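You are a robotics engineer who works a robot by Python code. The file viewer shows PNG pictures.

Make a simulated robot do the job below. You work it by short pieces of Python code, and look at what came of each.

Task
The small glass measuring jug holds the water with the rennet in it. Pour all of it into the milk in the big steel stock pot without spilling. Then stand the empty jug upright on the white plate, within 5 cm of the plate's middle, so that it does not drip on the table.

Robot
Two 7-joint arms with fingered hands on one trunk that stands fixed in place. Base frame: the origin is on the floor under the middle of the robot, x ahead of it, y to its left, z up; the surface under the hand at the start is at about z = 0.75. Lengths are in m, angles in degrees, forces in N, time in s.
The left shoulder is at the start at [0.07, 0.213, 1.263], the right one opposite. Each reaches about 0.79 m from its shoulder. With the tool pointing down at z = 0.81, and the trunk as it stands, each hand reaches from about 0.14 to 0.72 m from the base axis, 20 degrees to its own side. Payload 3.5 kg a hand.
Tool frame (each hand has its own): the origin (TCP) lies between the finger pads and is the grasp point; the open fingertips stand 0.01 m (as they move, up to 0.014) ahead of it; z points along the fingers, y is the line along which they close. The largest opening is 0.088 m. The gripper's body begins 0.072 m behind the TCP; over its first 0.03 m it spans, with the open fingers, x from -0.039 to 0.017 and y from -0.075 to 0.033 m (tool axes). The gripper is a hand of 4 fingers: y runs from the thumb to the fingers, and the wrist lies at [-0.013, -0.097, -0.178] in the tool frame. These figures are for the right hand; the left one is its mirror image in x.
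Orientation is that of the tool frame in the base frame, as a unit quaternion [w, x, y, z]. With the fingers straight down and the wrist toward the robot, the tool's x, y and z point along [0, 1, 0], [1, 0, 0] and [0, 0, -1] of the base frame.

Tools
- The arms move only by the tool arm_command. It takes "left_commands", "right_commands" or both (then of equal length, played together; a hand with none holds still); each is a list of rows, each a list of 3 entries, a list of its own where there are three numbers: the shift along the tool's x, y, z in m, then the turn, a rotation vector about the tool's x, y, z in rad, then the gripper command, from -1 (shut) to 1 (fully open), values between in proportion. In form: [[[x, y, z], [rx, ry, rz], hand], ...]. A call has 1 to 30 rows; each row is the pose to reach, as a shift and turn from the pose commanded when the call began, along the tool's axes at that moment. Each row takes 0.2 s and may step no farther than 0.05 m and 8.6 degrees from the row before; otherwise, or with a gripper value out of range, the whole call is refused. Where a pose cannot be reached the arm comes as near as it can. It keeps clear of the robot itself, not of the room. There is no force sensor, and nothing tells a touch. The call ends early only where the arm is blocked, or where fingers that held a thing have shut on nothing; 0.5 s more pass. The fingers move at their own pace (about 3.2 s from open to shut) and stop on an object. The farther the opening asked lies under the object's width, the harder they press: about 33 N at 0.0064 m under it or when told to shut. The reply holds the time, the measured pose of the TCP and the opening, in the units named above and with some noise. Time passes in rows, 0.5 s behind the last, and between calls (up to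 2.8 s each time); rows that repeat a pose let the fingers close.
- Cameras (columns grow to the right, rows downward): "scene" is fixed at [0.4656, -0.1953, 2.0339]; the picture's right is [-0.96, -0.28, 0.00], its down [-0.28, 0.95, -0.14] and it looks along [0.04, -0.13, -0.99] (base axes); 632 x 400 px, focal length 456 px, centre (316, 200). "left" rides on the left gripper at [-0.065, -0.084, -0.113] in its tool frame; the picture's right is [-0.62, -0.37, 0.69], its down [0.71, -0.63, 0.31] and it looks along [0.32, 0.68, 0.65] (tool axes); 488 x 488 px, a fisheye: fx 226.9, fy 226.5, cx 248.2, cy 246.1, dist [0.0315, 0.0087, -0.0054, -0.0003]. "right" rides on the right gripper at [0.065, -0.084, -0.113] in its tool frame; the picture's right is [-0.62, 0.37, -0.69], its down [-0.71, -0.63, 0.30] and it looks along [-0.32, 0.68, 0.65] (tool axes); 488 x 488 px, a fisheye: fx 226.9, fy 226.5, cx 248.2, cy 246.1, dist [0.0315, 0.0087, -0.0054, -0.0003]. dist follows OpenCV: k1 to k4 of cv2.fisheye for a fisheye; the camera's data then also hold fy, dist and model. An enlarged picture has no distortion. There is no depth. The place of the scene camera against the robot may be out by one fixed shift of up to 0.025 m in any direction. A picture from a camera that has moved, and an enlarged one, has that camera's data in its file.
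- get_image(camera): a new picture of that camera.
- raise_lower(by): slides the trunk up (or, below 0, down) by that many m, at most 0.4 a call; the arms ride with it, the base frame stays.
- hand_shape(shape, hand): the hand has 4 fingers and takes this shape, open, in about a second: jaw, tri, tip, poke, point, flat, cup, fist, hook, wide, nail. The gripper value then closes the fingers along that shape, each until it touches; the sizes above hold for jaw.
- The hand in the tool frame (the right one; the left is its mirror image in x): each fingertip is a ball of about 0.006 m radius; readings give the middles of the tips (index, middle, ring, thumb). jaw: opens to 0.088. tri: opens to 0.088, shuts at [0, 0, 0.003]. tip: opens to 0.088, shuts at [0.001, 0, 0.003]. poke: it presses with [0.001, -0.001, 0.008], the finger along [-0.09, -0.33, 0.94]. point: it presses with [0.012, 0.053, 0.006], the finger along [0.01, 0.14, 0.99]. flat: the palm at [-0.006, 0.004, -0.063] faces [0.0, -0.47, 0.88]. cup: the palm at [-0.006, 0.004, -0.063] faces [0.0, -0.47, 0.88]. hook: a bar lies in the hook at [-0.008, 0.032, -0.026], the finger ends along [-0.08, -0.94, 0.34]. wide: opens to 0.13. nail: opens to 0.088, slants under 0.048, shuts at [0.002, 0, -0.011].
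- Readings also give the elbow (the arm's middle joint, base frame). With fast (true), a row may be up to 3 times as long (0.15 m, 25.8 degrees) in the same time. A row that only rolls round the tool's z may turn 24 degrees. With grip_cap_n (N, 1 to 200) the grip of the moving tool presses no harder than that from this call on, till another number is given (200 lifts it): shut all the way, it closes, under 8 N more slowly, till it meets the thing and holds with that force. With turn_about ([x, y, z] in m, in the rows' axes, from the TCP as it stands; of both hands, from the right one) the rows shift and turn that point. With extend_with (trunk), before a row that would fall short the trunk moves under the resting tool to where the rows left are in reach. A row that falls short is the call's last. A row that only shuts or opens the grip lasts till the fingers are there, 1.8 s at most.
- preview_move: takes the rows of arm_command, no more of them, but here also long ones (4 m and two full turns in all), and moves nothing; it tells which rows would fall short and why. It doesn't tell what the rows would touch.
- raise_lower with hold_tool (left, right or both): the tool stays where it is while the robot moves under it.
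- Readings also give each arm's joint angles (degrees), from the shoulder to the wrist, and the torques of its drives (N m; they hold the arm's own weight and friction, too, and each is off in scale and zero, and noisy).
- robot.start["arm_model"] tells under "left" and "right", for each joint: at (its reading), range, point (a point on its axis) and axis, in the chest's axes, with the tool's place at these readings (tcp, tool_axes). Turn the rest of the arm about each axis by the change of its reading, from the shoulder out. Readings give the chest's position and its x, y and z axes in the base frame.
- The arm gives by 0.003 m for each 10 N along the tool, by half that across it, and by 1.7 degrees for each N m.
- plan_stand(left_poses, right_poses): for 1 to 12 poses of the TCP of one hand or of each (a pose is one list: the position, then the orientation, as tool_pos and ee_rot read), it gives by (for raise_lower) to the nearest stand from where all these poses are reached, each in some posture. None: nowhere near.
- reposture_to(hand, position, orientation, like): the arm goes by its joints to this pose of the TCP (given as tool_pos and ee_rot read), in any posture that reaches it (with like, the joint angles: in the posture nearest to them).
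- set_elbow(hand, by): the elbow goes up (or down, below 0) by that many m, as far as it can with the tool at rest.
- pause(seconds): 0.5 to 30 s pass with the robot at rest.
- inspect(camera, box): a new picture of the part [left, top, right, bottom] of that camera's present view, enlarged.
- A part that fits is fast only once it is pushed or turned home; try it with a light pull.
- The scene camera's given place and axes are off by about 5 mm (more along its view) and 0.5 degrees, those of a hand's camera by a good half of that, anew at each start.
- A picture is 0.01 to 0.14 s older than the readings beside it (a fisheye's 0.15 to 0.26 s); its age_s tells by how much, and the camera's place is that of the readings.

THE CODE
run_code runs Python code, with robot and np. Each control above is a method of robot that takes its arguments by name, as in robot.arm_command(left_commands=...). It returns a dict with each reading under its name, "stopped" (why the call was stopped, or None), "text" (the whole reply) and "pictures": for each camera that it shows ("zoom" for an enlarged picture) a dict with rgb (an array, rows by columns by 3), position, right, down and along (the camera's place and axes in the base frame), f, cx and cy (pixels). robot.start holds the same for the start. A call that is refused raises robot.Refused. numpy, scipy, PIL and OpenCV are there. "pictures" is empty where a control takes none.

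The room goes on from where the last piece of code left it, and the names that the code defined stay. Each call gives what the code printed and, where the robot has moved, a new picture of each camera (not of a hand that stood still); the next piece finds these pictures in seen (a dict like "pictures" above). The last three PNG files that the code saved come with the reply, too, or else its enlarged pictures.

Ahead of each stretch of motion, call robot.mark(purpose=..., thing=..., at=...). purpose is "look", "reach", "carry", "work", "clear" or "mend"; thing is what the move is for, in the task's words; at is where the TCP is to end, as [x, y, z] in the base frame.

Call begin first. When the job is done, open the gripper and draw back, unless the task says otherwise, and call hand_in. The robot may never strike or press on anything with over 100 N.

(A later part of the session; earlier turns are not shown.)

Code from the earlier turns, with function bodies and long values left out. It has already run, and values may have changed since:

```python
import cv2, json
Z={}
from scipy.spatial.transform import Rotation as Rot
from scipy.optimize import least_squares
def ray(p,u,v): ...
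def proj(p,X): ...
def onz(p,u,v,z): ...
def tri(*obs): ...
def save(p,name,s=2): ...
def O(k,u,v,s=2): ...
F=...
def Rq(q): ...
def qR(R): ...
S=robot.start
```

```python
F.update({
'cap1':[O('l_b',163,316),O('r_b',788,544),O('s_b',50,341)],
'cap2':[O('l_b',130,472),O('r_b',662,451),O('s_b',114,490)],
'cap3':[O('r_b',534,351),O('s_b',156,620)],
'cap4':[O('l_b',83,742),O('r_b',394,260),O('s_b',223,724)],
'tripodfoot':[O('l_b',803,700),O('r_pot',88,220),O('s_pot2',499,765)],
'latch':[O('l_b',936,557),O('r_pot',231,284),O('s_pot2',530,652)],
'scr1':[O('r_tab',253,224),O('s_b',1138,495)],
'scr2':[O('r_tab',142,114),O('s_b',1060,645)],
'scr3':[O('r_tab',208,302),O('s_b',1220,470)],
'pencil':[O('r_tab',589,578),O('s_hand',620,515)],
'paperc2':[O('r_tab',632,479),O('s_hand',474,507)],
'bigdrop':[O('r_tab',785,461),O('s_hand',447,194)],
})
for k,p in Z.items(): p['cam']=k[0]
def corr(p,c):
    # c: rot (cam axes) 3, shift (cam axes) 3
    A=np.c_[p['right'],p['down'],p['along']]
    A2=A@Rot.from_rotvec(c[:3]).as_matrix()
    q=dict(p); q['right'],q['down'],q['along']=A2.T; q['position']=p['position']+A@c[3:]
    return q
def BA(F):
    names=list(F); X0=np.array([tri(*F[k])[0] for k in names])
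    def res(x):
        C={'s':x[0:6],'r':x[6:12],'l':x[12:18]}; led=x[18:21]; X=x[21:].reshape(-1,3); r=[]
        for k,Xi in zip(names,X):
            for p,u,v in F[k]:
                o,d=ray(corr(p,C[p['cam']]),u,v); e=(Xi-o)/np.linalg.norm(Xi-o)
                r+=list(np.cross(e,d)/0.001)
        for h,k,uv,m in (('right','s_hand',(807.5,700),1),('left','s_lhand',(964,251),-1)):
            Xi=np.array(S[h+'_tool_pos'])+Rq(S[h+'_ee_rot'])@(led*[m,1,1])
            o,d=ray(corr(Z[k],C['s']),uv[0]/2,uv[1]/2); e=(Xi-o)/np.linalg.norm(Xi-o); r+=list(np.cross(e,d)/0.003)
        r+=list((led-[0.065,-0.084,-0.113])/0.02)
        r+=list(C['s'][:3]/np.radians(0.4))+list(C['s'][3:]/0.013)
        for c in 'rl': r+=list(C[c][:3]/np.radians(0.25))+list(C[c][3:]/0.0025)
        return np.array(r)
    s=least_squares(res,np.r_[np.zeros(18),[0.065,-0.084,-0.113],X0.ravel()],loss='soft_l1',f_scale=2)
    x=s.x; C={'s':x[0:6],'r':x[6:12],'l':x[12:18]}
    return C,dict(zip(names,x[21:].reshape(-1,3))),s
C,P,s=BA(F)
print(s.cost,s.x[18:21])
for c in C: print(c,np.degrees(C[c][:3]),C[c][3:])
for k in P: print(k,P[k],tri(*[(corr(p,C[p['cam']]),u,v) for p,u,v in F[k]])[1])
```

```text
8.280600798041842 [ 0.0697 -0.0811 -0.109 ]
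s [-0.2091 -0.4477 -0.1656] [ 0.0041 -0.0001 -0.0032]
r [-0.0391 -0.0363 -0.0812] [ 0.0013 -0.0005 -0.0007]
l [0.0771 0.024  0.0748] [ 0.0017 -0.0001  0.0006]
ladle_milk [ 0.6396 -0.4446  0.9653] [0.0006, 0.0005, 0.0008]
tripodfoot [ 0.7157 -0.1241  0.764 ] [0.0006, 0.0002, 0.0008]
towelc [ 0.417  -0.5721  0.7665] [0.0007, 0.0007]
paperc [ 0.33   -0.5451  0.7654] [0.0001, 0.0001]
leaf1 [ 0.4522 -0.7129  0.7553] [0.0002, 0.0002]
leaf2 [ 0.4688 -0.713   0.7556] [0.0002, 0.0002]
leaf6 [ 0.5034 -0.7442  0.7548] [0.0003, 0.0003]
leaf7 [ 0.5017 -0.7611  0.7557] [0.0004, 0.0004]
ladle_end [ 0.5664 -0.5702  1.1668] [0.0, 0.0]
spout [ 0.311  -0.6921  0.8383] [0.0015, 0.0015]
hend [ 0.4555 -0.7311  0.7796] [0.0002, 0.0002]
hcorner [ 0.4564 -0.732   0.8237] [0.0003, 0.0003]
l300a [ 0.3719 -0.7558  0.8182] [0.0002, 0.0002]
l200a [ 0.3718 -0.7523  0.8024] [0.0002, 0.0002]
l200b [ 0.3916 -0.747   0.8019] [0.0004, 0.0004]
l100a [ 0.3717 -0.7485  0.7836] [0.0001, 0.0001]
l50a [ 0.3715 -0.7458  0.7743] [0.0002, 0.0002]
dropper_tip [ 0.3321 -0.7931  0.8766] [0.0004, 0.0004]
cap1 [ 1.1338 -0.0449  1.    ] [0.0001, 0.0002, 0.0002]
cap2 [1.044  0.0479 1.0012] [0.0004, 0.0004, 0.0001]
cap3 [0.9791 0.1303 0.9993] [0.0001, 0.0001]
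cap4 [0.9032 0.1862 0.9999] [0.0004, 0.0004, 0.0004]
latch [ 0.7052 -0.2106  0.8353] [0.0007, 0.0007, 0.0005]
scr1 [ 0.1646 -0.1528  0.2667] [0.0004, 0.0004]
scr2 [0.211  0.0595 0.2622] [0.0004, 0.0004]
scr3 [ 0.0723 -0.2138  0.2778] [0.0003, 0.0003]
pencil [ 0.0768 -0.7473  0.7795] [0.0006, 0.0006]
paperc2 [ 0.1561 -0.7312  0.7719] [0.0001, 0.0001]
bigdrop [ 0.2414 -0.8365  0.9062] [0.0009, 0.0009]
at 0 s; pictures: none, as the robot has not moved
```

```python
def BA(F,flat=('towelc','paperc','paperc2','leaf1','leaf2','leaf6','leaf7')):
    names=list(F); X0=np.array([tri(*F[k])[0] for k in names])
    def res(x):
        C={'s':x[0:6],'r':x[6:12],'l':x[12:18]}; zt=x[18]; X=x[19:].reshape(-1,3); r=[]
        for k,Xi in zip(names,X):
            for p,u,v in F[k]:
                o,d=ray(corr(p,C[p['cam']]),u,v); e=(Xi-o)/np.linalg.norm(Xi-o)
                r+=list(np.cross(e,d)/0.001)
            if k in flat: r.append((Xi[2]-zt)/0.005)
        r.append((zt-0.752)/0.005)
        r+=list(C['s'][:3]/np.radians(0.4))+list(C['s'][3:]/0.013)
        for c in 'rl': r+=list(C[c][:3]/np.radians(0.25))+list(C[c][3:]/0.0025)
        return np.array(r)
    s=least_squares(res,np.r_[np.zeros(18),0.752,X0.ravel()],loss='soft_l1',f_scale=2)
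    x=s.x; C={'s':x[0:6],'r':x[6:12],'l':x[12:18]}
    return C,dict(zip(names,x[19:].reshape(-1,3))),s
C,P,s=BA(F)
print(s.cost,s.x[18])
for c in C: print(c,np.degrees(C[c][:3]),C[c][3:])
for k in P: print(k,P[k])
def K(k): return corr(Z[k],C[Z[k]['cam']])
def fitcirc(obs,x0):
    def res(x):
        r=[]
        for k,pts in obs.items():
            for u,v in pts:
                X=onz(K(k),u/2,v/2,x[2]); r.append(np.hypot(X[0]-x[0],X[1]-x[1])-x[3])
        return np.array(r)
    s=least_squares(res,x0); return s.x,np.abs(s.fun).max()
print('jug rim outer',fitcirc({'s_jug2':[(473,360),(492,272),(550,196),(620,152),(700,137),(790,151),(870,200),(925,266),(490,450),(550,535),(630,582),(720,597)],
 'r_jug2':[(560,187),(480,200),(410,243),(350,310),(305,395),(640,205),(700,255),(650,655),(580,712),(500,738),(705,575)]},[0.37,-0.71,0.84,0.05]))
print('water',fitcirc({'s_jug2':[(660,322),(560,358),(512,430),(760,355),(812,430),(820,480),(795,560)],'r_jug2':[(420,266),(500,305),(545,400),(530,505),(470,582),(370,622),(310,612)]},[0.37,-0.71,0.77,0.04]))
print('pot rim',fitcirc({'s_pot2':[(421,335),(470,207),(620,137),(740,172),(832,335),(780,470),(630,539),(480,478)],
 'r_pot':[(520,179),(400,225),(362,330),(400,465),(500,580),(660,654),(790,590),(827,490),(780,350),(660,230)],
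 'l_pot':[(452,640),(520,520),(700,405),(900,322),(520,722),(660,736),(850,705)]},[0.67,-0.44,1.04,0.12]))
print('plate',fitcirc({'s_b':[(917,318),(1022,214),(1126,318),(1022,422),(948,245),(1096,392)],'r_tab':[(388,105),(493,32),(598,103),(493,181)]},[0.38,-0.28,0.77,0.1]))
```

```text
9.987262291831787 0.7535227572810856
s [-0.1705 -0.438  -0.1687] [ 0.0025  0.0011 -0.0058]
r [-0.0508  0.006  -0.0835] [ 0.0007 -0.0004 -0.0013]
l [ 0.0448 -0.0518  0.0802] [0.0014 0.0001 0.0017]
ladle_milk [ 0.6414 -0.4449  0.9624]
tripodfoot [ 0.7179 -0.1228  0.7602]
towelc [ 0.4185 -0.5743  0.7573]
paperc [ 0.3306 -0.547   0.7561]
leaf1 [ 0.4529 -0.7144  0.752 ]
leaf2 [ 0.4696 -0.7146  0.7521]
leaf6 [ 0.5043 -0.7458  0.7517]
leaf7 [ 0.5027 -0.763   0.7522]
ladle_end [ 0.5681 -0.5711  1.1647]
spout [ 0.3111 -0.6945  0.8329]
hend [ 0.4566 -0.7335  0.7747]
hcorner [ 0.4575 -0.7343  0.819 ]
l300a [ 0.3725 -0.7585  0.8132]
l200a [ 0.3723 -0.755   0.7972]
l200b [ 0.3923 -0.7496  0.7968]
l100a [ 0.3722 -0.7512  0.7782]
l50a [ 0.3721 -0.7484  0.7689]
dropper_tip [ 0.3323 -0.7962  0.8718]
cap1 [ 1.138  -0.0431  0.9976]
cap2 [1.0477 0.0502 0.9989]
cap3 [0.9825 0.1329 0.9969]
cap4 [0.9063 0.1892 0.9974]
latch [ 0.7073 -0.2097  0.832 ]
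scr1 [ 0.1643 -0.1519  0.2611]
scr2 [0.2109 0.0613 0.2566]
scr3 [ 0.0715 -0.2132  0.2724]
pencil [ 0.074  -0.7519  0.7696]
paperc2 [ 0.1534 -0.7387  0.755 ]
bigdrop [ 0.2408 -0.8402  0.9013]
jug rim outer (array([ 0.3716, -0.7091,  0.8355,  0.0544]), np.float64(0.0005722171707618143))
water (array([ 0.3709, -0.7089,  0.7691,  0.0374]), np.float64(0.0012458814811971072))
pot rim (array([ 0.6656, -0.4039,  1.0506,  0.1233]), np.float64(0.005189818247437167))
plate (array([ 0.3996, -0.2933,  0.7757,  0.099 ]), np.float64(0.0008188166008833431))
at 0 s; pictures: none, as the robot has not moved
```

```python
M=S['arm_model']['right']; q0=np.array(M['at']); RG=np.array(M['range']); PT=np.array(M['point']); AX=np.array(M['axis']); AX/=np.linalg.norm(AX,axis=1)[:,None]
CH=np.array(S['chest position']); CA=np.array(S['chest axes']).T
def fk(q,dz=0):
    R=np.eye(3);t=np.zeros(3);pts=[]
    for i in range(7):
        pts.append(R@PT[i]+t)
        Ri=Rot.from_rotvec(AX[i]*np.radians(q[i]-q0[i])).as_matrix()
        t=t+R@(PT[i]-Ri@PT[i]); R=R@Ri
    o=CH+[0,0,dz]
    return CA@(R@np.array(M['tcp'])+t)+o, CA@R@np.array(M['tool_axes']).T, np.array(pts)@CA.T+o
print(fk(q0)[0],S['right_tool_pos'])
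def ik(p,R,dz,qs,qref=None,w=1e-5):
    qref=qs if qref is None else qref
    def res(q):
        a,b,_=fk(q,dz); return np.r_[a-p,0.2*Rot.from_matrix(b@R.T).as_rotvec(),w*(q-qref)]
    s=least_squares(res,np.clip(qs,RG[:,0]+.6,RG[:,1]-.6),bounds=(RG[:,0]+.5,RG[:,1]-.5),x_scale=50)
    return s.x,np.linalg.norm(s.fun[:6])
def Rside(yaw,e):
    y,e=np.radians([yaw,e]); z=np.array([np.cos(y)*np.cos(e),np.sin(y)*np.cos(e),-np.sin(e)]); yy=np.array([np.sin(y),-np.cos(y),0]); return np.c_[np.cross(yy,z),yy,z]
JUG=np.array([0.3713,-0.709,0.751])
rng=np.random.default_rng(0)
for dz in (-0.15,-0.22,-0.3):
  for yaw in (-105,-90,-80):
    sols=[]
    for i in range(14):
        q,e=ik(JUG+[0,0,0.045],Rside(yaw,18),dz,rng.uniform(RG[:,0],RG[:,1])*0.7)
        if e<1e-3: sols.append(q)
    print(dz,yaw,len(sols))
    sols.sort(key=lambda q:q[2])
    for q in sols[::max(1,len(sols)//3)]: print('    ',q.round(0),fk(q,dz)[2][3].round(3),fk(q,dz)[2][4].round(3),fk(q,dz)[2][5].round(3))
print(robot.plan_stand(right_poses=[list(JUG+[0,0,0.045])+qR(Rside(-90,18))])['text'])
```

```text
[ 0.316  -0.4711  1.3794] [0.3196, -0.4735, 1.3781]
-0.15 -105 0
-0.15 -90 14
     [  64.   22.  -69.   28.  -21.  -68. -146.] [ 0.303 -0.348  0.989] [ 0.44  -0.495  0.892] [ 0.468 -0.536  0.839]
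     [ 61.  23. -50.  22.  28. -70. 171.] [ 0.29  -0.35   0.969] [ 0.43  -0.475  0.848] [ 0.468 -0.536  0.839]
     [ 58.  38. 120.   5.  31.  85.  44.] [ 0.288 -0.373  0.993] [ 0.431 -0.517  0.898] [ 0.468 -0.536  0.839]
     [ 42.  45. 129.  30. -17.  98.   2.] [ 0.236 -0.404  0.959] [ 0.405 -0.503  0.852] [ 0.468 -0.536  0.839]
-0.15 -80 14
     [  59.   26. -108.   15.  -67.  -40. -101.] [ 0.292 -0.364  0.988] [ 0.457 -0.485  0.898] [ 0.437 -0.522  0.839]
     [ 67.  23. -24.  33.  57. -38. 146.] [ 0.307 -0.336  0.985] [ 0.429 -0.45   0.836] [ 0.437 -0.522  0.839]
     [ 61.  25. -17.  20.  66. -37. 135.] [ 0.288 -0.345  0.962] [ 0.434 -0.45   0.829] [ 0.437 -0.522  0.839]
     [ 30.  55. 132.  52. -15.  99.   4.] [ 0.182 -0.441  0.961] [ 0.368 -0.503  0.854] [ 0.437 -0.522  0.839]
-0.22 -105 0
-0.22 -90 13
     [  71.   15.  -86.   45.  -41.  -55. -138.] [ 0.332 -0.315  0.949] [ 0.458 -0.492  0.895] [ 0.468 -0.536  0.839]
     [ 72.  23. -34.  29.  62. -55. 137.] [ 0.314 -0.343  0.937] [ 0.458 -0.467  0.819] [ 0.468 -0.536  0.839]
     [ 70.  39. 108.   3.  65.  81.  69.] [ 0.305 -0.378  0.969] [ 0.454 -0.533  0.91 ] [ 0.468 -0.536  0.839]
     [ 70.  39. 108.   3.  65.  81.  69.] [ 0.305 -0.378  0.969] [ 0.454 -0.533  0.91 ] [ 0.468 -0.536  0.839]
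-0.22 -80 10
     [  50.   17. -135.   44.  -76.   -8. -109.] [ 0.296 -0.319  0.884] [ 0.467 -0.462  0.867] [ 0.437 -0.522  0.839]
     [  60.    7. -104.   60.  -49.  -31. -134.] [ 0.324 -0.278  0.905] [ 0.443 -0.466  0.885] [ 0.437 -0.522  0.839]
     [  70.    4.  -81.   67.  -18.  -39. -158.] [ 0.344 -0.263  0.94 ] [ 0.426 -0.461  0.877] [ 0.437 -0.522  0.839]
     [ 51.  53. 144.  37.  83. 105.  79.] [ 0.233 -0.438  0.94 ] [ 0.42  -0.553  0.902] [ 0.437 -0.522  0.839]
-0.3 -105 12
     [  84.   25.  -71.   31.  -24.  -85. -155.] [ 0.324 -0.36   0.926] [ 0.472 -0.522  0.882] [ 0.51  -0.567  0.839]
     [  83.   22.  -68.   36.   -4.  -83. -171.] [ 0.331 -0.346  0.921] [ 0.472 -0.511  0.865] [ 0.51  -0.567  0.839]
     [ 77.  26. -62.  24.  33. -88. 156.] [ 0.316 -0.362  0.892] [ 0.473 -0.506  0.824] [ 0.51  -0.567  0.839]
-0.3 -90 9
     [  72.   23. -125.   29.  -83.  -30. -109.] [ 0.325 -0.349  0.896] [ 0.496 -0.492  0.889] [ 0.468 -0.536  0.839]
     [  84.    7.  -76.   65.   -9.  -53. -171.] [ 0.357 -0.277  0.925] [ 0.448 -0.473  0.868] [ 0.468 -0.536  0.839]
     [ 91.  23. -27.  44.  71. -39. 127.] [ 0.337 -0.341  0.941] [ 0.48  -0.466  0.823] [ 0.468 -0.536  0.839]
-0.3 -80 9
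     [  65.    5. -111.   70.  -52.  -26. -145.] [ 0.338 -0.267  0.848] [ 0.445 -0.461  0.877] [ 0.437 -0.522  0.839]
     [  81.    1.  -81.   77.  -12.  -36. -171.] [ 0.36  -0.247  0.912] [ 0.427 -0.456  0.867] [ 0.437 -0.522  0.839]
     [104.  36.   3.  57.  83.   2. 123.] [ 0.311 -0.383  0.993] [ 0.471 -0.461  0.858] [ 0.437 -0.522  0.839]
by: -0.4
at 0 s; pictures: scene
```

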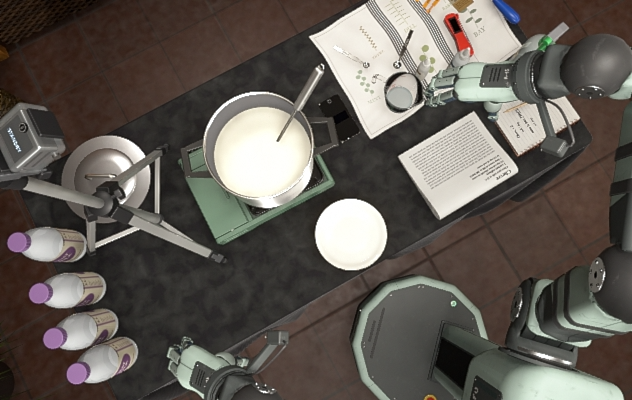

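```python
def T2(*o): return tri(*[(K(k),u/2,v/2) for k,u,v in o])
print('pothandle a',T2(('r_pot',468,735),('s_pot2',925,338)),'b',T2(('r_pot',612,778),('s_pot2',903,232)))
print('stove corner',T2(('r_pot',215,795),('s_pot2',905,470)),onz(K('r_pot'),640/2,790/2,0.83),onz(K('s_pot2'),475/2,695/2,0.83))
print('spray',T2(('r_tab',757,822),('s_hand',948,90)),T2(('r_tab',742,720),('s_hand',838,155)))
print('phone',onz(K('s_pot2'),927/2,235/2,0.755))
POT=np.array([0.6656,-0.4039,1.0506]); PLATE=np.array([0.3996,-0.2933,0.758])
SPA=np.radians(165)
def Rz(a): return Rot.from_euler('z',a,degrees=True).as_matrix()
def grasp_T(yaw,e,h=0.045,back=0.0):
    # tool pose in jug frame (origin base centre, x spout, z up)
    R=Rz(-165)@Rside(yaw,e); return np.array([0,0,h])-back*R[:,2],R
LIP=np.array([0.063,0,0.084])
def tool_from_jug(pj,Rj,G): return pj+Rj@G[0],Rj@G[1]
def jug_pour(lip,az,tilt):
    Rj=Rz(az)@Rot.from_euler('y',tilt,degrees=True).as_matrix(); return np.array(lip)-Rj@LIP,Rj
qB=np.array([42,45,129,30,-17,98,2.])
for dz in (-0.13,-0.16,-0.19):
  for gy in (-80,-88):
    G=grasp_T(gy,16); print('dz',dz,'gy',gy)
    p,R=tool_from_jug(JUG,Rz(165),G); q,e=ik(p,R,dz,qB); print('  grasp',q.round(0),round(e,4),fk(q,dz)[2][3:6].round(2).tolist())
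    q2,e=ik(p-0.07*R[:,2]+[0,0,0.02],R,dz,q); print('  pre',q2.round(0),round(e,4),fk(q2,dz)[2][3:6].round(2).tolist())
dz=-0.16;G=grasp_T(-85,16)
for az in (230,255,280):
    q=np.array([60,40,90,60,0,30,0.]);print('az',az)
    for t,zl in ((0,1.19),(35,1.16),(65,1.11),(90,1.08),(115,1.07)):
        p,R=tool_from_jug(*jug_pour([0.665,-0.39,zl],az,t),G); q,e=ik(p,R,dz,q); print('  ',t,q.round(0),round(e,4),fk(q,dz)[2][3:6].round(2).tolist())
for az in (190,210,230,255,280):
    p,R=tool_from_jug(PLATE,Rz(az),G); q,e=ik(p,R,dz,np.array([10,45,110,90,0,50,0.])); print('plate',az,q.round(0),round(e,4),fk(q,dz)[2][3:6].round(2).tolist())
```

```text
pothandle a (array([ 0.494 , -0.459 ,  1.0288]), [0.001, 0.001]) b (array([ 0.5249, -0.5169,  1.0338]), [0.0001, 0.0001])
stove corner (array([ 0.4872, -0.4135,  0.823 ]), [0.0005, 0.0005]) [ 0.6616 -0.5838  0.83  ] [ 0.7355 -0.1699  0.83  ]
spray (array([ 0.0275, -0.9256,  0.9643]), [0.0001, 0.0001]) (array([ 0.0638, -0.8942,  0.9356]), [0.0017, 0.0017])
phone [ 0.5234 -0.6094  0.755 ]
dz -0.13 gy -80
  grasp [ 33.  50. 128.  43. -21.  95.   2.] 0.0 [[0.2, -0.42, 0.97], [0.37, -0.5, 0.85], [0.44, -0.52, 0.83]]
  pre [ 21.  59. 141.  75.  -0. 114.  20.] 0.0049 [[0.15, -0.46, 0.98], [0.36, -0.46, 0.9], [0.42, -0.46, 0.87]]
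dz -0.13 gy -88
  grasp [ 43.  41. 127.  21. -14.  92.   8.] 0.0 [[0.25, -0.39, 0.97], [0.4, -0.5, 0.85], [0.46, -0.53, 0.83]]
  pre [ 46.  35. 100.  18. -83. 114. -53.] 0.0002 [[0.26, -0.36, 0.96], [0.41, -0.45, 0.82], [0.46, -0.46, 0.87]]
dz -0.16 gy -80
  grasp [ 32.  55. 128.  53. -22. 101.   0.] 0.0 [[0.18, -0.44, 0.95], [0.37, -0.5, 0.84], [0.44, -0.52, 0.83]]
  pre [ 18.  63. 146.  80.  -0. 114.  17.] 0.0164 [[0.14, -0.47, 0.97], [0.35, -0.47, 0.89], [0.42, -0.46, 0.87]]
dz -0.16 gy -88
  grasp [ 40.  49. 127.  38. -19. 101.   1.] 0.0 [[0.22, -0.42, 0.95], [0.4, -0.5, 0.84], [0.46, -0.53, 0.83]]
  pre [ 51.  26. 120.   3. -83.  92. -59.] 0.0091 [[0.29, -0.32, 0.94], [0.44, -0.43, 0.81], [0.47, -0.47, 0.87]]
dz -0.19 gy -80
  grasp [ 31.  60. 129.  60. -22. 105.  -2.] 0.0 [[0.17, -0.46, 0.94], [0.37, -0.51, 0.84], [0.44, -0.52, 0.83]]
  pre [ 16.  67. 146.  85.  -6. 114.  11.] 0.0263 [[0.13, -0.48, 0.95], [0.34, -0.47, 0.88], [0.41, -0.47, 0.87]]
dz -0.19 gy -88
  grasp [ 39.  54. 127.  47. -19. 106.  -1.] 0.0 [[0.2, -0.44, 0.93], [0.39, -0.51, 0.84], [0.46, -0.53, 0.83]]
  pre [ 29.  60. 141.  70.  -0. 114.  15.] 0.0406 [[0.17, -0.46, 0.94], [0.38, -0.49, 0.88], [0.45, -0.49, 0.86]]
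az 230
   0 [ 86.  31. 116.  71.   8. 100. -21.] 0.0 [[0.34, -0.34, 1.1], [0.52, -0.24, 1.17], [0.57, -0.19, 1.19]]
   35 [ 80.  29. 129.  74.  -5.  95.  -8.] 0.0 [[0.34, -0.33, 1.07], [0.51, -0.24, 1.17], [0.56, -0.2, 1.21]]
   65 [ 68.  29. 141.  82. -16.  87.   3.] 0.0 [[0.33, -0.34, 1.03], [0.5, -0.25, 1.14], [0.54, -0.23, 1.19]]
   90 [ 60.  31. 146.  90. -22.  80.  20.] 0.0124 [[0.31, -0.35, 0.99], [0.48, -0.26, 1.11], [0.52, -0.25, 1.17]]
   115 [ 62.  48. 146.  96.  31.  65.  98.] 0.0 [[0.27, -0.42, 1.03], [0.44, -0.34, 1.15], [0.49, -0.29, 1.16]]
az 255
   0 [ 67.  40. 146.  95.  26.  84. -27.] 0.0 [[0.3, -0.39, 1.03], [0.45, -0.3, 1.17], [0.5, -0.25, 1.19]]
   35 [ 68.  21. 146.  87. -71.  89. -93.] 0.0141 [[0.34, -0.3, 1.02], [0.49, -0.21, 1.16], [0.49, -0.25, 1.22]]
   65 [ 68.  22. 146.  89. -83.  98. -78.] 0.04 [[0.34, -0.31, 1.02], [0.48, -0.21, 1.17], [0.48, -0.26, 1.22]]
   90 [ 67.  25. 146.  94. -83. 102. -54.] 0.0691 [[0.33, -0.32, 1.02], [0.46, -0.22, 1.16], [0.46, -0.27, 1.21]]
   115 [ 66.  28. 146.  99. -83. 102. -29.] 0.0999 [[0.32, -0.34, 1.01], [0.45, -0.22, 1.16], [0.45, -0.27, 1.22]]
az 280
   0 [ 94.  65. 110. 100.  45.  40.   9.] 0.0 [[0.22, -0.47, 1.12], [0.4, -0.37, 1.21], [0.45, -0.33, 1.19]]
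   35 [ 94.  63. 118.  95.  56.  25.  41.] 0.0 [[0.23, -0.46, 1.13], [0.4, -0.38, 1.24], [0.46, -0.35, 1.21]]
   65 [ 87.  65. 123.  91.  52.  11.  62.] 0.0 [[0.22, -0.47, 1.11], [0.4, -0.41, 1.22], [0.46, -0.38, 1.19]]
   90 [ 79.  67. 128.  86.  46.  -2.  77.] 0.0 [[0.21, -0.47, 1.1], [0.41, -0.45, 1.2], [0.47, -0.42, 1.17]]
   115 [ 72.  67. 135.  79.  41. -14.  94.] 0.0 [[0.21, -0.47, 1.08], [0.41, -0.48, 1.17], [0.48, -0.46, 1.16]]
plate 190 [ 30.  53. 110. 114.  -0. 114.  36.] 0.1382 [[0.18, -0.43, 0.93], [0.3, -0.26, 0.87], [0.34, -0.2, 0.85]]
plate 210 [ 47.  58.  87. 122.  -0. 114.  36.] 0.0951 [[0.2, -0.45, 0.98], [0.28, -0.26, 0.88], [0.3, -0.19, 0.86]]
plate 230 [ 69.  55.  56. 127.  -0. 114.  42.] 0.0533 [[0.24, -0.44, 1.02], [0.27, -0.26, 0.9], [0.27, -0.19, 0.86]]
plate 255 [ 90.  37.  18. 131.   0. 114.  61.] 0.0114 [[0.31, -0.38, 1.08], [0.25, -0.26, 0.9], [0.22, -0.22, 0.85]]
plate 280 [-11.  66. 120. 127. -72.  22. -67.] 0.0 [[0.06, -0.47, 0.96], [0.13, -0.3, 0.83], [0.2, -0.3, 0.84]]
at 0 s; pictures: none, as the robot has not moved
```

```python
def rod(a,t):
    Kk=np.array([[0,-a[2],a[1]],[a[2],0,-a[0]],[-a[1],a[0],0]]); return np.eye(3)+np.sin(t)*Kk+(1-np.cos(t))*Kk@Kk
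def fkj(q,dz=0):
    R=CA.copy();t=CH+[0,0,dz];pts=[];ax=[]
    for i in range(7):
        pts.append(R@PT[i]+t); ax.append(R@AX[i])
        Ri=rod(AX[i],np.radians(q[i]-q0[i])); t=t+R@(PT[i]-Ri@PT[i]); R=R@Ri
    p=R@np.array(M['tcp'])+t; pts=np.array(pts); ax=np.array(ax)
    J=np.r_[np.cross(ax,p-pts).T,0.2*ax.T]
    return p,R@np.array(M['tool_axes']).T,pts,J
def fk(q,dz=0): return fkj(q,dz)[:3]
def ikf(p,R,dz,q,n=60):
    q=np.array(q,float)
    for i in range(n):
        a,b,_,J=fkj(q,dz); e=np.r_[p-a,0.2*cv2.Rodrigues(R@b.T)[0].ravel()]
        if np.linalg.norm(e)<1e-4: break
        d=np.degrees(J.T@np.linalg.solve(J@J.T+1e-4*np.eye(6),e))
        bad=((q>=RG[:,1]-1e-6)&(d>0))|((q<=RG[:,0]+1e-6)&(d<0))
        if bad.any():
            J=J*(~bad); d=np.degrees(J.T@np.linalg.solve(J@J.T+1e-4*np.eye(6),e))
        d*=min(1,25/max(1e-9,np.abs(d).max())); q=np.clip(q+d,RG[:,0],RG[:,1])
    return q,np.linalg.norm(e)
def marg(q): return float(np.min(np.minimum(q-RG[:,0],RG[:,1]-q)))
def allsol(p,R,dz,n=40):
    out=[]
    for i in range(n):
        q,e=ikf(p,R,dz,rng.uniform([-20,0,0,20,-80,-100,-120],[110,90,147,120,80,110,120]),30)
        if e<3e-4: out.append(q)
    return sorted(out,key=lambda q:-marg(q))
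def show(tag,p,R,dz,k=2):
    so=allsol(p,R,dz); print(tag,len(so))
    for q in so[:k]: print('     ',q.round(0),round(marg(q)),fk(q,dz)[2][3:6].round(2).tolist())
import time;t0=time.time()
for dz in (-0.11,-0.14):
  for gy,e in ((-80,16),(-85,20)):
    G=grasp_T(gy,e); p,R=tool_from_jug(JUG,Rz(165),G); show(('grasp',dz,gy,e),p,R,dz,3); show('pre',p-0.06*R[:,2]+[0,0,0.0],R,dz,3)
dz=-0.13;G=grasp_T(-82,18)
for az in (220,240,260,280):
    show(('plate',az),*tool_from_jug(PLATE,Rz(az),G),dz,3)
print(time.time()-t0)
```

```text
('grasp', -0.11, -80, 16) 37
      [  57.   16.  -74.   36.  -16.  -54. -144.] 28 [[0.3, -0.32, 1.0], [0.42, -0.47, 0.88], [0.44, -0.52, 0.83]]
      [ 40.  48. 126.  33.  24.  90.  43.] 21 [[0.22, -0.41, 1.0], [0.39, -0.51, 0.89], [0.44, -0.52, 0.83]]
      [ 34.  44. 127.  32. -25.  89.  -0.] 20 [[0.21, -0.4, 0.98], [0.37, -0.49, 0.84], [0.44, -0.52, 0.83]]
pre 33
      [  52.    1.  -97.   56.  -46.  -39. -122.] 24 [[0.31, -0.25, 0.98], [0.43, -0.42, 0.9], [0.43, -0.46, 0.85]]
      [ 68.  21.  -3.  37.  75. -21. 141.] 9 [[0.31, -0.32, 1.02], [0.44, -0.39, 0.85], [0.43, -0.46, 0.85]]
      [  66.    1.  -59.   63.    9.  -45. -163.] 9 [[0.33, -0.24, 1.02], [0.41, -0.4, 0.88], [0.43, -0.46, 0.85]]
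('grasp', -0.11, -85, 20) 33
      [  59.   24.  -69.   22.  -22.  -64. -143.] 20 [[0.29, -0.36, 1.01], [0.43, -0.49, 0.9], [0.45, -0.53, 0.85]]
      [ 46.  43. 127.  21.  23.  87.  37.] 19 [[0.25, -0.4, 1.01], [0.41, -0.51, 0.9], [0.45, -0.53, 0.85]]
      [ 40.  40. 131.  22. -21.  88.  -1.] 16 [[0.24, -0.39, 0.98], [0.39, -0.49, 0.86], [0.45, -0.53, 0.85]]
pre 35
      [  62.    3.  -80.   55.  -31.  -49. -138.] 26 [[0.33, -0.26, 1.01], [0.44, -0.43, 0.92], [0.45, -0.47, 0.87]]
      [ 68.  18. -19.  36.  66. -41. 144.] 18 [[0.32, -0.31, 1.02], [0.44, -0.4, 0.86], [0.45, -0.47, 0.87]]
      [  57.   13. -105.   32.  -69.  -40. -103.] 15 [[0.31, -0.31, 1.0], [0.47, -0.44, 0.93], [0.45, -0.47, 0.87]]
('grasp', -0.14, -80, 16) 38
      [  57.   15.  -92.   39.  -42.  -45. -125.] 37 [[0.3, -0.31, 0.97], [0.44, -0.48, 0.89], [0.44, -0.52, 0.83]]
      [  58.   13.  -86.   43.  -33.  -47. -133.] 36 [[0.31, -0.31, 0.97], [0.43, -0.47, 0.89], [0.44, -0.52, 0.83]]
      [  60.   11.  -77.   48.  -18.  -48. -146.] 26 [[0.31, -0.3, 0.98], [0.42, -0.47, 0.88], [0.44, -0.52, 0.83]]
pre 33
      [  51.   -0. -106.   61.  -53.  -32. -121.] 23 [[0.3, -0.24, 0.94], [0.44, -0.41, 0.9], [0.43, -0.46, 0.85]]
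      [  47.    3. -117.   56.  -64.  -25. -112.] 20 [[0.29, -0.25, 0.93], [0.45, -0.41, 0.89], [0.43, -0.46, 0.85]]
      [  67.   -3.  -69.   70.   -5.  -42. -156.] 16 [[0.34, -0.22, 1.0], [0.41, -0.4, 0.89], [0.43, -0.46, 0.85]]
('grasp', -0.14, -85, 20) 36
      [  62.   20.  -81.   31.  -38.  -56. -132.] 29 [[0.31, -0.34, 0.99], [0.44, -0.49, 0.91], [0.45, -0.53, 0.84]]
      [  62.   23.  -83.   24.  -45.  -57. -125.] 22 [[0.3, -0.36, 1.0], [0.45, -0.5, 0.91], [0.45, -0.53, 0.85]]
      [ 50.  47. 128.  25.  44.  90.  54.] 19 [[0.25, -0.41, 1.0], [0.42, -0.53, 0.91], [0.45, -0.53, 0.85]]
pre 24
      [  57.    6. -105.   50.  -63.  -36. -117.] 21 [[0.32, -0.27, 0.97], [0.46, -0.43, 0.92], [0.45, -0.47, 0.87]]
      [ 75.  22.  -2.  38.  78. -24. 133.] 6 [[0.33, -0.33, 1.02], [0.47, -0.4, 0.87], [0.45, -0.47, 0.87]]
      [ 74.  24.   2.  35.  81. -21. 130.] 3 [[0.32, -0.33, 1.02], [0.47, -0.4, 0.87], [0.45, -0.47, 0.87]]
('plate', 220) 0
('plate', 240) 17
      [ -17.   11.  146.  117.  -83.   15. -109.] 1 [[0.01, -0.25, 0.85], [0.19, -0.12, 0.85], [0.24, -0.18, 0.85]]
      [ -17.   11.  146.  117.  -83.   15. -109.] 1 [[0.01, -0.25, 0.85], [0.19, -0.12, 0.85], [0.24, -0.18, 0.85]]
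      [ -17.   10.  147.  117.  -82.   14. -109.] 0 [[0.01, -0.25, 0.85], [0.19, -0.12, 0.85], [0.24, -0.18, 0.85]]
('plate', 260) 32
      [-19.  39. 136. 122. -76.  23. -89.] 8 [[0.01, -0.38, 0.9], [0.14, -0.21, 0.84], [0.21, -0.24, 0.85]]
      [-19.  39. 136. 122. -76.  24. -89.] 8 [[0.01, -0.38, 0.9], [0.14, -0.21, 0.84], [0.21, -0.24, 0.85]]
      [-19.  39. 135. 122. -76.  24. -89.] 8 [[0.01, -0.38, 0.9], [0.14, -0.21, 0.83], [0.21, -0.24, 0.85]]
('plate', 280) 37
      [146. 127. -27. 122. -47.  15. -68.] 20 [[-0.01, -0.44, 0.96], [0.13, -0.31, 0.85], [0.2, -0.31, 0.85]]
      [144. 130. -22. 122. -43.  15. -69.] 17 [[-0.02, -0.43, 0.96], [0.13, -0.31, 0.85], [0.2, -0.31, 0.85]]
      [ -2.  67. 107. 120. -71.  22. -61.] 13 [[0.07, -0.47, 0.99], [0.13, -0.32, 0.84], [0.2, -0.31, 0.85]]
1.8242244720458984
at 0 s; pictures: none, as the robot has not moved
```

```python
from scipy.spatial.transform import Slerp, RotationSpline
from scipy.interpolate import CubicSpline, PchipInterpolator
def rows_from(cur,poses,g):
    p0,R0=cur; out=[]
    for i,(p,R) in enumerate(poses):
        gi=g[i] if hasattr(g,'__len__') else g
        out.append([[float(v) for v in R0.T@(p-p0)],[float(v) for v in Rot.from_matrix(R0.T@R).as_rotvec()],float(gi)])
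    return out
cur=(np.array(S['right_tool_pos']),Rq(S['right_ee_rot']))
def chain(gy,e,azp,azl,h=0.045):
    G=grasp_T(gy,e,h); p,R=tool_from_jug(JUG,Rz(165),G)
    L=[(p-0.08*R[:,2]+[-0.02,0,0.08],Rside(gy+10,e+5)),(p-0.06*R[:,2],R),(p,R),(p+[0,0,0.06],R)]
    L.append(tool_from_jug(np.array([0.36,-0.58,1.0]),Rz(195),G))
    L.append(tool_from_jug(np.array([0.47,-0.40,1.12]),Rz(245),G))
    for t,zl in ((0,1.2),(65,1.11),(115,1.07),(50,1.14),(0,1.2)):
        L.append(tool_from_jug(*jug_pour([0.665,-0.39,zl],azp,t),G))
    L.append(tool_from_jug(np.array([0.43,-0.29,1.1]),Rz(azl),G))
    L.append(tool_from_jug(PLATE,Rz(azl),G))
    return L
for dz in (-0.14,-0.2):
  for gy in (-80,-88):
    L=chain(gy,12,275,275)
    r=robot.preview_move(right_commands=rows_from(cur,[(p-[0,0,dz],R) for p,R in L],1))
    print(dz,gy,r['text'])
print(r.keys())
```

```text
-0.14 -80 right hand would fall short: row 1, 12, 13 (row 1: joint 4 at its end (1 is at the shoulder); short by 0.163 m and 71.0 degrees; another posture of the arm reaches the last pose; with extend_with the robot looks for a place from which the rows are in reach)
right fingertips at the last pose, as now bent (base frame): [[0.425, -0.334, 0.948], [0.424, -0.336, 0.934], [0.419, -0.339, 0.921], [0.374, -0.249, 0.943]]
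-0.14 -88 right hand would fall short: row 1, 2, 3, 4, 5, 6, 7, 8, 9, 10, 12, 13 (row 1: the arm would meet the robot's body; short by 0.138 m and 62.0 degrees; another posture of the arm reaches the last pose; with extend_with the robot looks for a place from which the rows are in reach)
right fingertips at the last pose, as now bent (base frame): [[0.419, -0.337, 0.948], [0.417, -0.339, 0.934], [0.412, -0.341, 0.921], [0.38, -0.246, 0.943]]
-0.2 -80 right hand would fall short: row 6, 7, 9, 12, 13 (row 6: the arm would meet the robot's body; short by 0.064 m and 14.0 degrees; another posture of the arm reaches the last pose; with extend_with the robot looks for a place from which the rows are in reach)
right fingertips at the last pose, as now bent (base frame): [[0.425, -0.334, 1.008], [0.424, -0.336, 0.994], [0.418, -0.339, 0.981], [0.373, -0.249, 1.003]]
-0.2 -88 right hand would fall short: row 6, 7, 12, 13 (row 6: the arm would meet the robot's body; short by 0.052 m and 12.0 degrees; another posture of the arm reaches the last pose; with extend_with the robot looks for a place from which the rows are in reach)
right fingertips at the last pose, as now bent (base frame): [[0.419, -0.337, 1.008], [0.417, -0.339, 0.994], [0.412, -0.341, 0.981], [0.38, -0.246, 1.003]]
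dict_keys(['stopped', 'text', 'right hand would fall short', 'right fingertips at the last pose, as now bent (base frame)', 'pictures'])
at 0 s; pictures: scene
```

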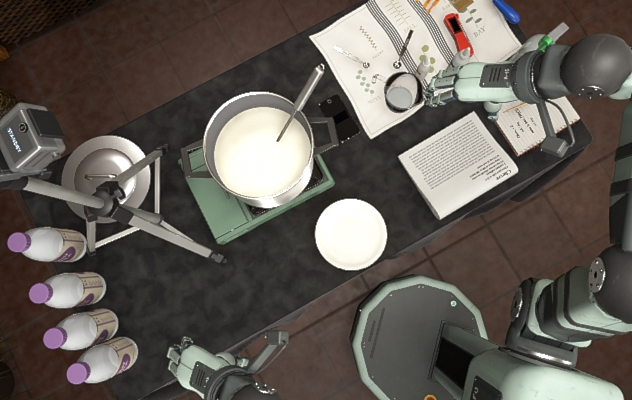

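```python
def approach_pose(yaw,e,back,up,h=0.045):
    R=Rside(yaw,e); d=np.array([np.cos(np.radians(yaw)),np.sin(np.radians(yaw)),0]); return JUG+[0,0,h+up]-back*d,R
def ikm(p,R,dz,q,n=40):
    # IK then slide in the null space to a better margin
    q,e=ikf(p,R,dz,q)
    for i in range(n):
        J=fkj(q,dz)[3]; N=np.linalg.svd(J)[2][-1]
        g=-np.exp(-(RG[:,1]-q)/10)+np.exp(-(q-RG[:,0])/10)
        st=np.clip(40*(g@N),-3,3)
        q2,e2=ikf(p,R,dz,np.clip(q+st*N,RG[:,0],RG[:,1]),8)
        if e2<max(3e-4,e): q,e=q2,e2
    return q,e
for dz in (-0.12,-0.14,-0.16):
  for gy,e in ((-80,12),(-86,12),(-86,16)):
    q=np.array([33,50,128,43,-21,95,2.]); print(dz,gy,e)
    for dy,b,u in ((0,0,0),(6,0.02,0.004),(14,0.05,0.01),(22,0.08,0.02),(32,0.11,0.09)):
        q,er=ikm(*approach_pose(gy+dy,e,b,u),dz,q); print('    ',q.round(0),round(er,4),fk(q,dz)[2][3:6].round(3).tolist())
```

```text
-0.12 -80 12
     [ 35.  45. 123.  33. -24.  91.   5.] 0.0 [[0.213, -0.405, 0.968], [0.371, -0.489, 0.836], [0.436, -0.518, 0.821]]
     [ 29.  51. 117.  49. -44.  97.  -9.] 0.0001 [[0.181, -0.426, 0.97], [0.341, -0.474, 0.821], [0.41, -0.493, 0.825]]
     [ 24.  63. 110.  73. -38. 102.   4.] 0.0 [[0.144, -0.464, 1.005], [0.296, -0.463, 0.841], [0.368, -0.463, 0.831]]
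     [ 23.  74. 104.  90. -29. 103.  18.] 0.0 [[0.12, -0.487, 1.045], [0.252, -0.455, 0.868], [0.317, -0.44, 0.841]]
     [ 33.  94.  92. 114. -11. 101.  37.] 0.0 [[0.077, -0.508, 1.135], [0.202, -0.456, 0.957], [0.252, -0.431, 0.911]]
-0.12 -86 12
     [ 47.  37. 121.  11.  -0.  86.  25.] 0.0004 [[0.263, -0.369, 0.982], [0.404, -0.493, 0.86], [0.455, -0.526, 0.821]]
     [ 33.  47. 119.  40. -38.  97.  -5.] 0.0001 [[0.203, -0.409, 0.966], [0.365, -0.474, 0.825], [0.432, -0.499, 0.825]]
     [ 27.  59. 112.  66. -37. 106.   2.] 0.0001 [[0.16, -0.452, 0.993], [0.322, -0.46, 0.839], [0.393, -0.464, 0.831]]
     [ 22.  69. 111.  86. -26. 107.  17.] 0.0001 [[0.128, -0.479, 1.027], [0.279, -0.449, 0.865], [0.346, -0.436, 0.841]]
     [ 29.  89.  98. 112. -23. 108.  24.] 0.0 [[0.091, -0.506, 1.114], [0.222, -0.446, 0.942], [0.281, -0.42, 0.911]]
-0.12 -86 16
     [ 41.  43. 127.  25.  -5.  92.  16.] 0.0 [[0.237, -0.395, 0.981], [0.397, -0.499, 0.863], [0.456, -0.528, 0.833]]
     [ 32.  47. 123.  43. -41.  98. -12.] 0.0001 [[0.199, -0.413, 0.967], [0.366, -0.475, 0.832], [0.433, -0.501, 0.837]]
     [ 25.  60. 116.  68. -40. 105.  -5.] 0.0001 [[0.156, -0.453, 0.993], [0.322, -0.46, 0.844], [0.394, -0.466, 0.843]]
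     [ 19.  70. 115.  87. -33. 107.   7.] 0.0001 [[0.124, -0.48, 1.028], [0.277, -0.448, 0.868], [0.347, -0.438, 0.853]]
     [ 27.  89.  99. 113. -33. 107.  13.] 0.0 [[0.089, -0.507, 1.117], [0.218, -0.446, 0.944], [0.282, -0.422, 0.923]]
-0.14 -80 12
     [ 35.  47. 121.  37. -37.  94.  -8.] 0.0 [[0.207, -0.412, 0.952], [0.37, -0.489, 0.819], [0.436, -0.518, 0.821]]
     [ 30.  55. 114.  54. -47. 100. -12.] 0.0 [[0.177, -0.438, 0.964], [0.34, -0.478, 0.816], [0.41, -0.493, 0.825]]
     [ 25.  67. 111.  78. -35. 104.   5.] 0.0 [[0.139, -0.473, 1.001], [0.296, -0.466, 0.842], [0.368, -0.463, 0.831]]
     [ 23.  77. 105.  94. -29. 104.  18.] 0.0 [[0.115, -0.493, 1.039], [0.252, -0.456, 0.867], [0.317, -0.44, 0.841]]
     [ 32.  96.  94. 117. -14. 101.  32.] 0.0 [[0.07, -0.508, 1.128], [0.199, -0.456, 0.953], [0.251, -0.431, 0.911]]
-0.14 -86 12
     [ 40.  44. 123.  28. -20.  95.   6.] 0.0 [[0.232, -0.398, 0.958], [0.392, -0.494, 0.836], [0.456, -0.526, 0.821]]
     [ 34.  49. 115.  43. -48. 101. -15.] 0.0001 [[0.201, -0.417, 0.953], [0.365, -0.476, 0.813], [0.432, -0.499, 0.825]]
     [ 27.  63. 114.  72. -32. 108.   5.] 0.0001 [[0.153, -0.463, 0.988], [0.322, -0.464, 0.841], [0.393, -0.464, 0.831]]
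     [ 22.  72. 113.  90. -26. 109.  16.] 0.0 [[0.124, -0.485, 1.02], [0.279, -0.45, 0.863], [0.346, -0.436, 0.841]]
     [ 31.  91.  98. 115. -24. 108.  21.] 0.0 [[0.085, -0.508, 1.107], [0.22, -0.446, 0.939], [0.281, -0.42, 0.911]]
-0.14 -86 16
     [ 39.  44. 126.  29. -29.  95.  -6.] 0.0001 [[0.229, -0.399, 0.957], [0.392, -0.493, 0.836], [0.456, -0.528, 0.833]]
     [ 34.  49. 118.  44. -53. 101. -23.] 0.0001 [[0.2, -0.418, 0.954], [0.368, -0.476, 0.818], [0.433, -0.501, 0.837]]
     [ 25.  63. 118.  73. -37. 108.  -3.] 0.0 [[0.149, -0.464, 0.988], [0.322, -0.464, 0.846], [0.394, -0.466, 0.843]]
     [ 20.  73. 116.  91. -33. 109.   6.] 0.0 [[0.12, -0.486, 1.021], [0.277, -0.45, 0.866], [0.347, -0.438, 0.853]]
     [ 31.  92.  98. 115. -34. 108.  10.] 0.0 [[0.083, -0.508, 1.109], [0.217, -0.446, 0.941], [0.282, -0.422, 0.923]]
-0.16 -80 12
     [ 35.  50. 119.  42. -44.  98. -15.] 0.0 [[0.202, -0.422, 0.941], [0.369, -0.493, 0.81], [0.436, -0.518, 0.821]]
     [ 31.  60. 113.  61. -43. 104.  -9.] 0.0001 [[0.169, -0.453, 0.962], [0.339, -0.483, 0.819], [0.41, -0.493, 0.825]]
     [ 25.  70. 113.  82. -33. 106.   5.] 0.0 [[0.133, -0.481, 0.995], [0.296, -0.468, 0.842], [0.368, -0.463, 0.831]]
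     [ 24.  80. 106.  98. -29. 106.  16.] 0.0 [[0.11, -0.497, 1.033], [0.251, -0.458, 0.864], [0.317, -0.44, 0.841]]
     [ 33.  99.  95. 120. -17. 101.  28.] 0.0001 [[0.062, -0.508, 1.121], [0.195, -0.456, 0.949], [0.252, -0.431, 0.911]]
-0.16 -86 12
     [ 40.  44. 121.  30. -37.  97. -10.] 0.0001 [[0.229, -0.401, 0.939], [0.392, -0.493, 0.816], [0.456, -0.526, 0.821]]
     [ 36.  53. 111.  49. -51. 105. -18.] 0.0 [[0.197, -0.431, 0.948], [0.364, -0.482, 0.809], [0.432, -0.499, 0.825]]
     [ 27.  66. 116.  77. -29. 110.   6.] 0.0 [[0.147, -0.471, 0.981], [0.322, -0.467, 0.842], [0.393, -0.464, 0.831]]
     [ 22.  75. 114.  94. -26. 111.  14.] 0.0 [[0.12, -0.49, 1.013], [0.278, -0.452, 0.86], [0.346, -0.436, 0.841]]
     [ 35.  94.  97. 117. -25. 109.  18.] 0.0 [[0.078, -0.508, 1.098], [0.219, -0.446, 0.936], [0.281, -0.42, 0.911]]
-0.16 -86 16
     [ 40.  45. 123.  31. -42.  97. -19.] 0.0001 [[0.228, -0.403, 0.94], [0.394, -0.493, 0.82], [0.456, -0.528, 0.833]]
     [ 35.  54. 116.  52. -50. 106. -21.] 0.0001 [[0.191, -0.437, 0.952], [0.365, -0.483, 0.819], [0.433, -0.501, 0.837]]
     [ 25.  66. 119.  78. -34. 110.  -3.] 0.0001 [[0.144, -0.472, 0.981], [0.322, -0.467, 0.846], [0.394, -0.466, 0.843]]
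     [ 20.  75. 116.  95. -34. 110.   4.] 0.0 [[0.117, -0.491, 1.014], [0.277, -0.452, 0.863], [0.347, -0.438, 0.853]]
     [ 35.  94.  96. 118. -35. 108.   7.] 0.0001 [[0.076, -0.508, 1.1], [0.216, -0.446, 0.938], [0.282, -0.422, 0.923]]
at 0 s; pictures: none, as the robot has not moved
```

```python
def seg(P_,a,b):
    a,b=np.array(a),np.array(b); t=np.clip((P_-a)@(b-a)/((b-a)@(b-a)),0,1); return np.linalg.norm(P_-a-np.outer(t,b-a),axis=1)
def cyl(P_,c,r,z1):
    dr=np.hypot(P_[:,0]-c[0],P_[:,1]-c[1])-r; dzz=P_[:,2]-z1
    return np.where((dr>0)&(dzz>0),np.hypot(dr,dzz),np.maximum(dr,dzz))
def potd(P_):
    dr=np.abs(np.hypot(P_[:,0]-POT[0],P_[:,1]-POT[1])-0.121); return np.hypot(dr,np.maximum(0,P_[:,2]-POT[2]))-0.003
def stoved(P_):
    u=np.array([0.714,0.70]);v=np.array([0.70,-0.714]);d=P_[:,:2]-[0.485,-0.4135]
    a=np.maximum(np.abs(d@u-0.174)-0.174,0);b=np.maximum(np.abs(d@v-0.123)-0.123,0);c=np.maximum(P_[:,2]-0.835,0);return np.sqrt(a*a+b*b+c*c)
OBS={'pot':potd,'ladle':lambda X:seg(X,P['ladle_milk'],P['ladle_end'])-0.012,
 'phandle':lambda X:np.minimum(np.minimum(seg(X,[0.494,-0.459,1.03],[0.525,-0.517,1.03]),seg(X,[0.494,-0.459,1.03],[0.545,-0.42,1.03])),seg(X,[0.525,-0.517,1.03],[0.58,-0.495,1.03]))-0.008,
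 'stove':stoved,'drop':lambda X:cyl(X,P['dropper_tip'],0.02,0.873),'bigdrop':lambda X:cyl(X,P['bigdrop'],0.028,0.903),
 'spray':lambda X:cyl(X,[0.06,-0.895],0.055,0.98),'table':lambda X:np.where((X[:,0]*0.7-X[:,1]*0.714)>0.35,X[:,2]-0.752,1)}
HB=np.array([[0.065,-0.084,-0.113,0.012],[0.072,-0.095,-0.124,0.022],[-0.013,-0.057,-0.125,0.036],[-0.013,-0.025,-0.095,0.028],[-0.01,0.01,-0.075,0.028],[0.008,0.055,-0.04,0.012],[-0.028,0.055,-0.04,0.012],[0.005,0.071,-0.012,0.009],[-0.025,0.071,-0.012,0.009],[0,-0.071,-0.012,0.009],[0.005,-0.055,-0.055,0.015]])
def body(q,dz):
    p,R,pts=fk(q,dz); B=[np.r_[p+R@h[:3],h[3]] for h in HB]
    B+=[np.r_[pts[5],0.038],np.r_[pts[4],0.045]]+[np.r_[pts[3]+(pts[4]-pts[3])*t,0.05] for t in (0,.25,.5,.75)]
    return np.array(B)
def clear(Bs):
    B=np.vstack(Bs); return {k:round(float((f(B[:,:3])-B[:,3]).min()),3) for k,f in OBS.items()}
DZ=-0.14
for yaw,e,b,u in ((-52,18,0.11,0.07),(-45,22,0.12,0.12),(-40,25,0.12,0.18)):
    pe,Re=approach_pose(yaw,e,b,u)
    qe,er=ikm(pe,Re,DZ,np.array([30,90,95,112,-20,100,25.]))
    ts=np.linspace(0,1,21); Q=[q0+(qe-q0)*t for t in ts]; TP=np.array([fk(q,DZ)[0] for q in Q])
    print(pe,qe.round(0),er,'dev',seg(TP,TP[0],TP[-1]).max(),'low',TP[:,2].min(),clear([body(q,DZ) for q in Q]))
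print(TP[::2])
```

```text
[ 0.3036 -0.6223  0.866 ] [ 35.  91.  90. 114. -37. 104.   8.] 7.410391598956195e-06 dev 0.396975095089799 low 0.778888140686892 {'pot': -0.013, 'ladle': 0.076, 'phandle': 0.004, 'stove': -0.012, 'drop': 0.136, 'bigdrop': 0.145, 'spray': 0.234, 'table': -0.022}
[ 0.2864 -0.6241  0.916 ] [ 48. 105.  79. 126. -43.  95.  -4.] 8.989774448622295e-05 dev 0.37680412169693617 low 0.8184687102927862 {'pot': -0.013, 'ladle': 0.082, 'phandle': 0.004, 'stove': -0.012, 'drop': 0.131, 'bigdrop': 0.137, 'spray': 0.22, 'table': 0.018}
[ 0.2794 -0.6319  0.976 ] [ 93. 120.  57. 131. -49.  88. -42.] 3.717460152584226e-05 dev 0.32734841633104544 low 0.9441525885358604 {'pot': -0.013, 'ladle': 0.044, 'phandle': -0.012, 'stove': 0.101, 'drop': 0.136, 'bigdrop': 0.143, 'spray': 0.208, 'table': 0.153}
[[ 0.316  -0.4711  1.2394]
 [ 0.4034 -0.4419  1.1542]
 [ 0.4624 -0.4016  1.0838]
 [ 0.5007 -0.3678  1.0339]
 [ 0.5244 -0.3536  1.0015]
 [ 0.5347 -0.3648  0.9797]
 [ 0.5287 -0.401   0.9631]
 [ 0.5017 -0.4562  0.9503]
 [ 0.4501 -0.5208  0.9442]
 [ 0.3742 -0.5834  0.9506]
 [ 0.2794 -0.6319  0.976 ]]
at 0 s; pictures: none, as the robot has not moved
```

```python
best=[]
for i in range(500):
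    yaw=rng.uniform(-60,-10); e=rng.uniform(15,45); pe=np.array([rng.uniform(0.28,0.48),rng.uniform(-0.75,-0.5),rng.uniform(1.15,1.32)])
    qe,er=ikf(pe,Rside(yaw,e),0,rng.uniform([30,40,20,80,-60,30,-30],[150,100,110,130,60,100,90]),30)
    if er>3e-4 or marg(qe)<15 or qe[2]<0 or qe[5]<20: continue
    TP=np.array([fk(q0+(qe-q0)*t,0)[0] for t in np.linspace(0,1,11)])
    best.append((seg(TP,TP[0],TP[-1]).max(),yaw,e,pe,qe,TP[:,2].min()-pe[2]))
best.sort(key=lambda b:b[0])
for b in best[:25]: print(round(b[0],3),round(b[1]),round(b[2]),b[3].round(2),b[4].round(0),round(b[5],3),fk(b[4])[2][3].round(2))
```

```text
0.24 -33 21 [ 0.4  -0.59  1.17] [135. 110.  40. 127. -19.  95. -35.] -0.0 [ 0.03 -0.5   1.19]
0.27 -28 17 [ 0.47 -0.66  1.18] [120.  93.  63. 101.  44.  71.  28.] -0.055 [ 0.08 -0.51  1.26]
0.289 -15 40 [ 0.47 -0.69  1.21] [126.  87.  78.  82.  67.  45.   7.] -0.016 [ 0.11 -0.51  1.28]
0.292 -49 18 [ 0.45 -0.74  1.15] [109.  75.  64.  72.  68.  68.  63.] -0.018 [ 0.17 -0.49  1.28]
0.299 -42 16 [ 0.38 -0.62  1.16] [111. 104.  55. 122. -16.  98. -13.] -0.027 [ 0.03 -0.5   1.23]
0.3 -12 27 [ 0.37 -0.75  1.2 ] [155. 121.  72.  92.  48.  43. -33.] -0.0 [ 0.02 -0.48  1.14]
0.318 -10 18 [ 0.46 -0.73  1.31] [138.  99.  78.  84.  45.  39. -12.] -0.054 [ 0.06 -0.51  1.25]
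0.322 -36 36 [ 0.47 -0.74  1.17] [109.  78.  80.  69.  66.  55.  28.] -0.003 [ 0.16 -0.5   1.29]
0.322 -12 16 [ 0.46 -0.61  1.19] [103. 106.  78. 115.  23.  59.   6.] -0.096 [ 0.02 -0.5   1.25]
0.326 -31 22 [ 0.44 -0.58  1.15] [ 77.  90.  78. 119. -60.  99. -50.] -0.012 [ 0.1  -0.51  1.25]
0.336 -11 31 [ 0.41 -0.69  1.23] [131. 106.  84.  99.  64.  45.  -2.] -0.053 [ 0.03 -0.5   1.23]
0.338 -13 27 [ 0.39 -0.74  1.15] [118. 115.  73.  95.  29.  37. -14.] -0.016 [-0.01 -0.49  1.21]
0.34 -36 29 [ 0.42 -0.73  1.16] [108.  92.  81.  88.  62.  62.  31.] -0.052 [ 0.09 -0.51  1.26]
0.347 -25 23 [ 0.33 -0.7   1.22] [142. 123.  82. 112.  62.  60.  -4.] -0.031 [-0.01 -0.47  1.15]
0.35 -25 36 [ 0.41 -0.73  1.21] [119.  96.  87.  86.  68.  52.   9.] -0.034 [ 0.07 -0.51  1.26]
0.353 -22 23 [ 0.31 -0.75  1.21] [132. 125.  85. 103.  46.  48. -17.] -0.023 [-0.03 -0.47  1.16]
0.359 -12 21 [ 0.4  -0.64  1.18] [103. 118.  83. 119.  29.  51.   3.] -0.097 [-0.04 -0.49  1.23]
0.359 -19 27 [ 0.29 -0.72  1.23] [135. 125.  96. 108.  68.  46. -10.] -0.046 [-0.03 -0.47  1.16]
0.37 -17 18 [ 0.38 -0.72  1.2 ] [110. 118.  81. 105.  25.  44.  -6.] -0.073 [-0.04 -0.49  1.22]
0.374 -27 21 [ 0.41 -0.75  1.31] [122.  96.  95.  86.  58.  56.   3.] -0.082 [ 0.07 -0.51  1.26]
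0.38 -13 15 [ 0.35 -0.65  1.18] [ 93. 127.  82. 122.   9.  46.  -3.] -0.11 [-0.08 -0.46  1.25]
0.386 -10 24 [ 0.44 -0.61  1.24] [ 97. 102. 106. 115.  65.  50.  25.] -0.161 [ 0.03 -0.51  1.27]
0.388 -20 17 [ 0.3  -0.74  1.3 ] [111. 122. 107. 104.  51.  39.  -3.] -0.138 [-0.06 -0.48  1.22]
0.39 -12 16 [ 0.46 -0.67  1.31] [108. 100. 101. 100.  49.  47.   7.] -0.144 [ 0.05 -0.51  1.26]
0.391 -32 24 [ 0.43 -0.72  1.18] [92. 95. 96. 94. 55. 63. 28.] -0.102 [ 0.07 -0.51  1.27]
at 0 s; pictures: none, as the robot has not moved
```

```python
pe,Re=np.array([0.39,-0.66,1.28]),Rside(-38,18)
so=[]
for i in range(150):
    q,er=ikf(pe,Re,0,rng.uniform([30,40,20,80,-60,30,-60],[160,110,130,130,60,100,90]),30)
    if er<3e-4 and q[2]>0: so.append(q)
so.sort(key=lambda q:q[0])
for q in so[::8]:
    TP=np.array([fk(q0+(q-q0)*t,0)[0] for t in np.linspace(0,1,11)])
    print(q.round(0),round(marg(q)),round(seg(TP,TP[0],TP[-1]).max(),3),TP[:,2].min().round(3),fk(q)[2][3].round(2))
```

```text
[106.  93.  73. 109. -84. 103. -93.] 0 0.309 1.28 [ 0.08 -0.51  1.26]
[106.  93.  72. 109. -84. 103. -93.] 0 0.308 1.28 [ 0.08 -0.51  1.26]
[107.  93.  71. 109. -84. 103. -93.] 0 0.306 1.28 [ 0.08 -0.51  1.26]
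[124.  94.  55. 109. -81. 102. -92.] 3 0.277 1.28 [ 0.08 -0.51  1.25]
[151. 101.  37. 111. -63.  99. -84.] 16 0.243 1.28 [ 0.07 -0.51  1.22]
[168. 114.  40. 115. -13.  95. -56.] 2 0.245 1.28 [ 0.07 -0.49  1.16]
[170. 115.  41. 115.  -5.  95. -52.] 0 0.244 1.28 [ 0.07 -0.49  1.15]
[170. 115.  41. 115.  -5.  95. -52.] 0 0.244 1.28 [ 0.07 -0.49  1.15]
[170. 115.  41. 115.  -5.  95. -52.] 0 0.244 1.28 [ 0.07 -0.49  1.15]
at 0 s; pictures: none, as the robot has not moved
```

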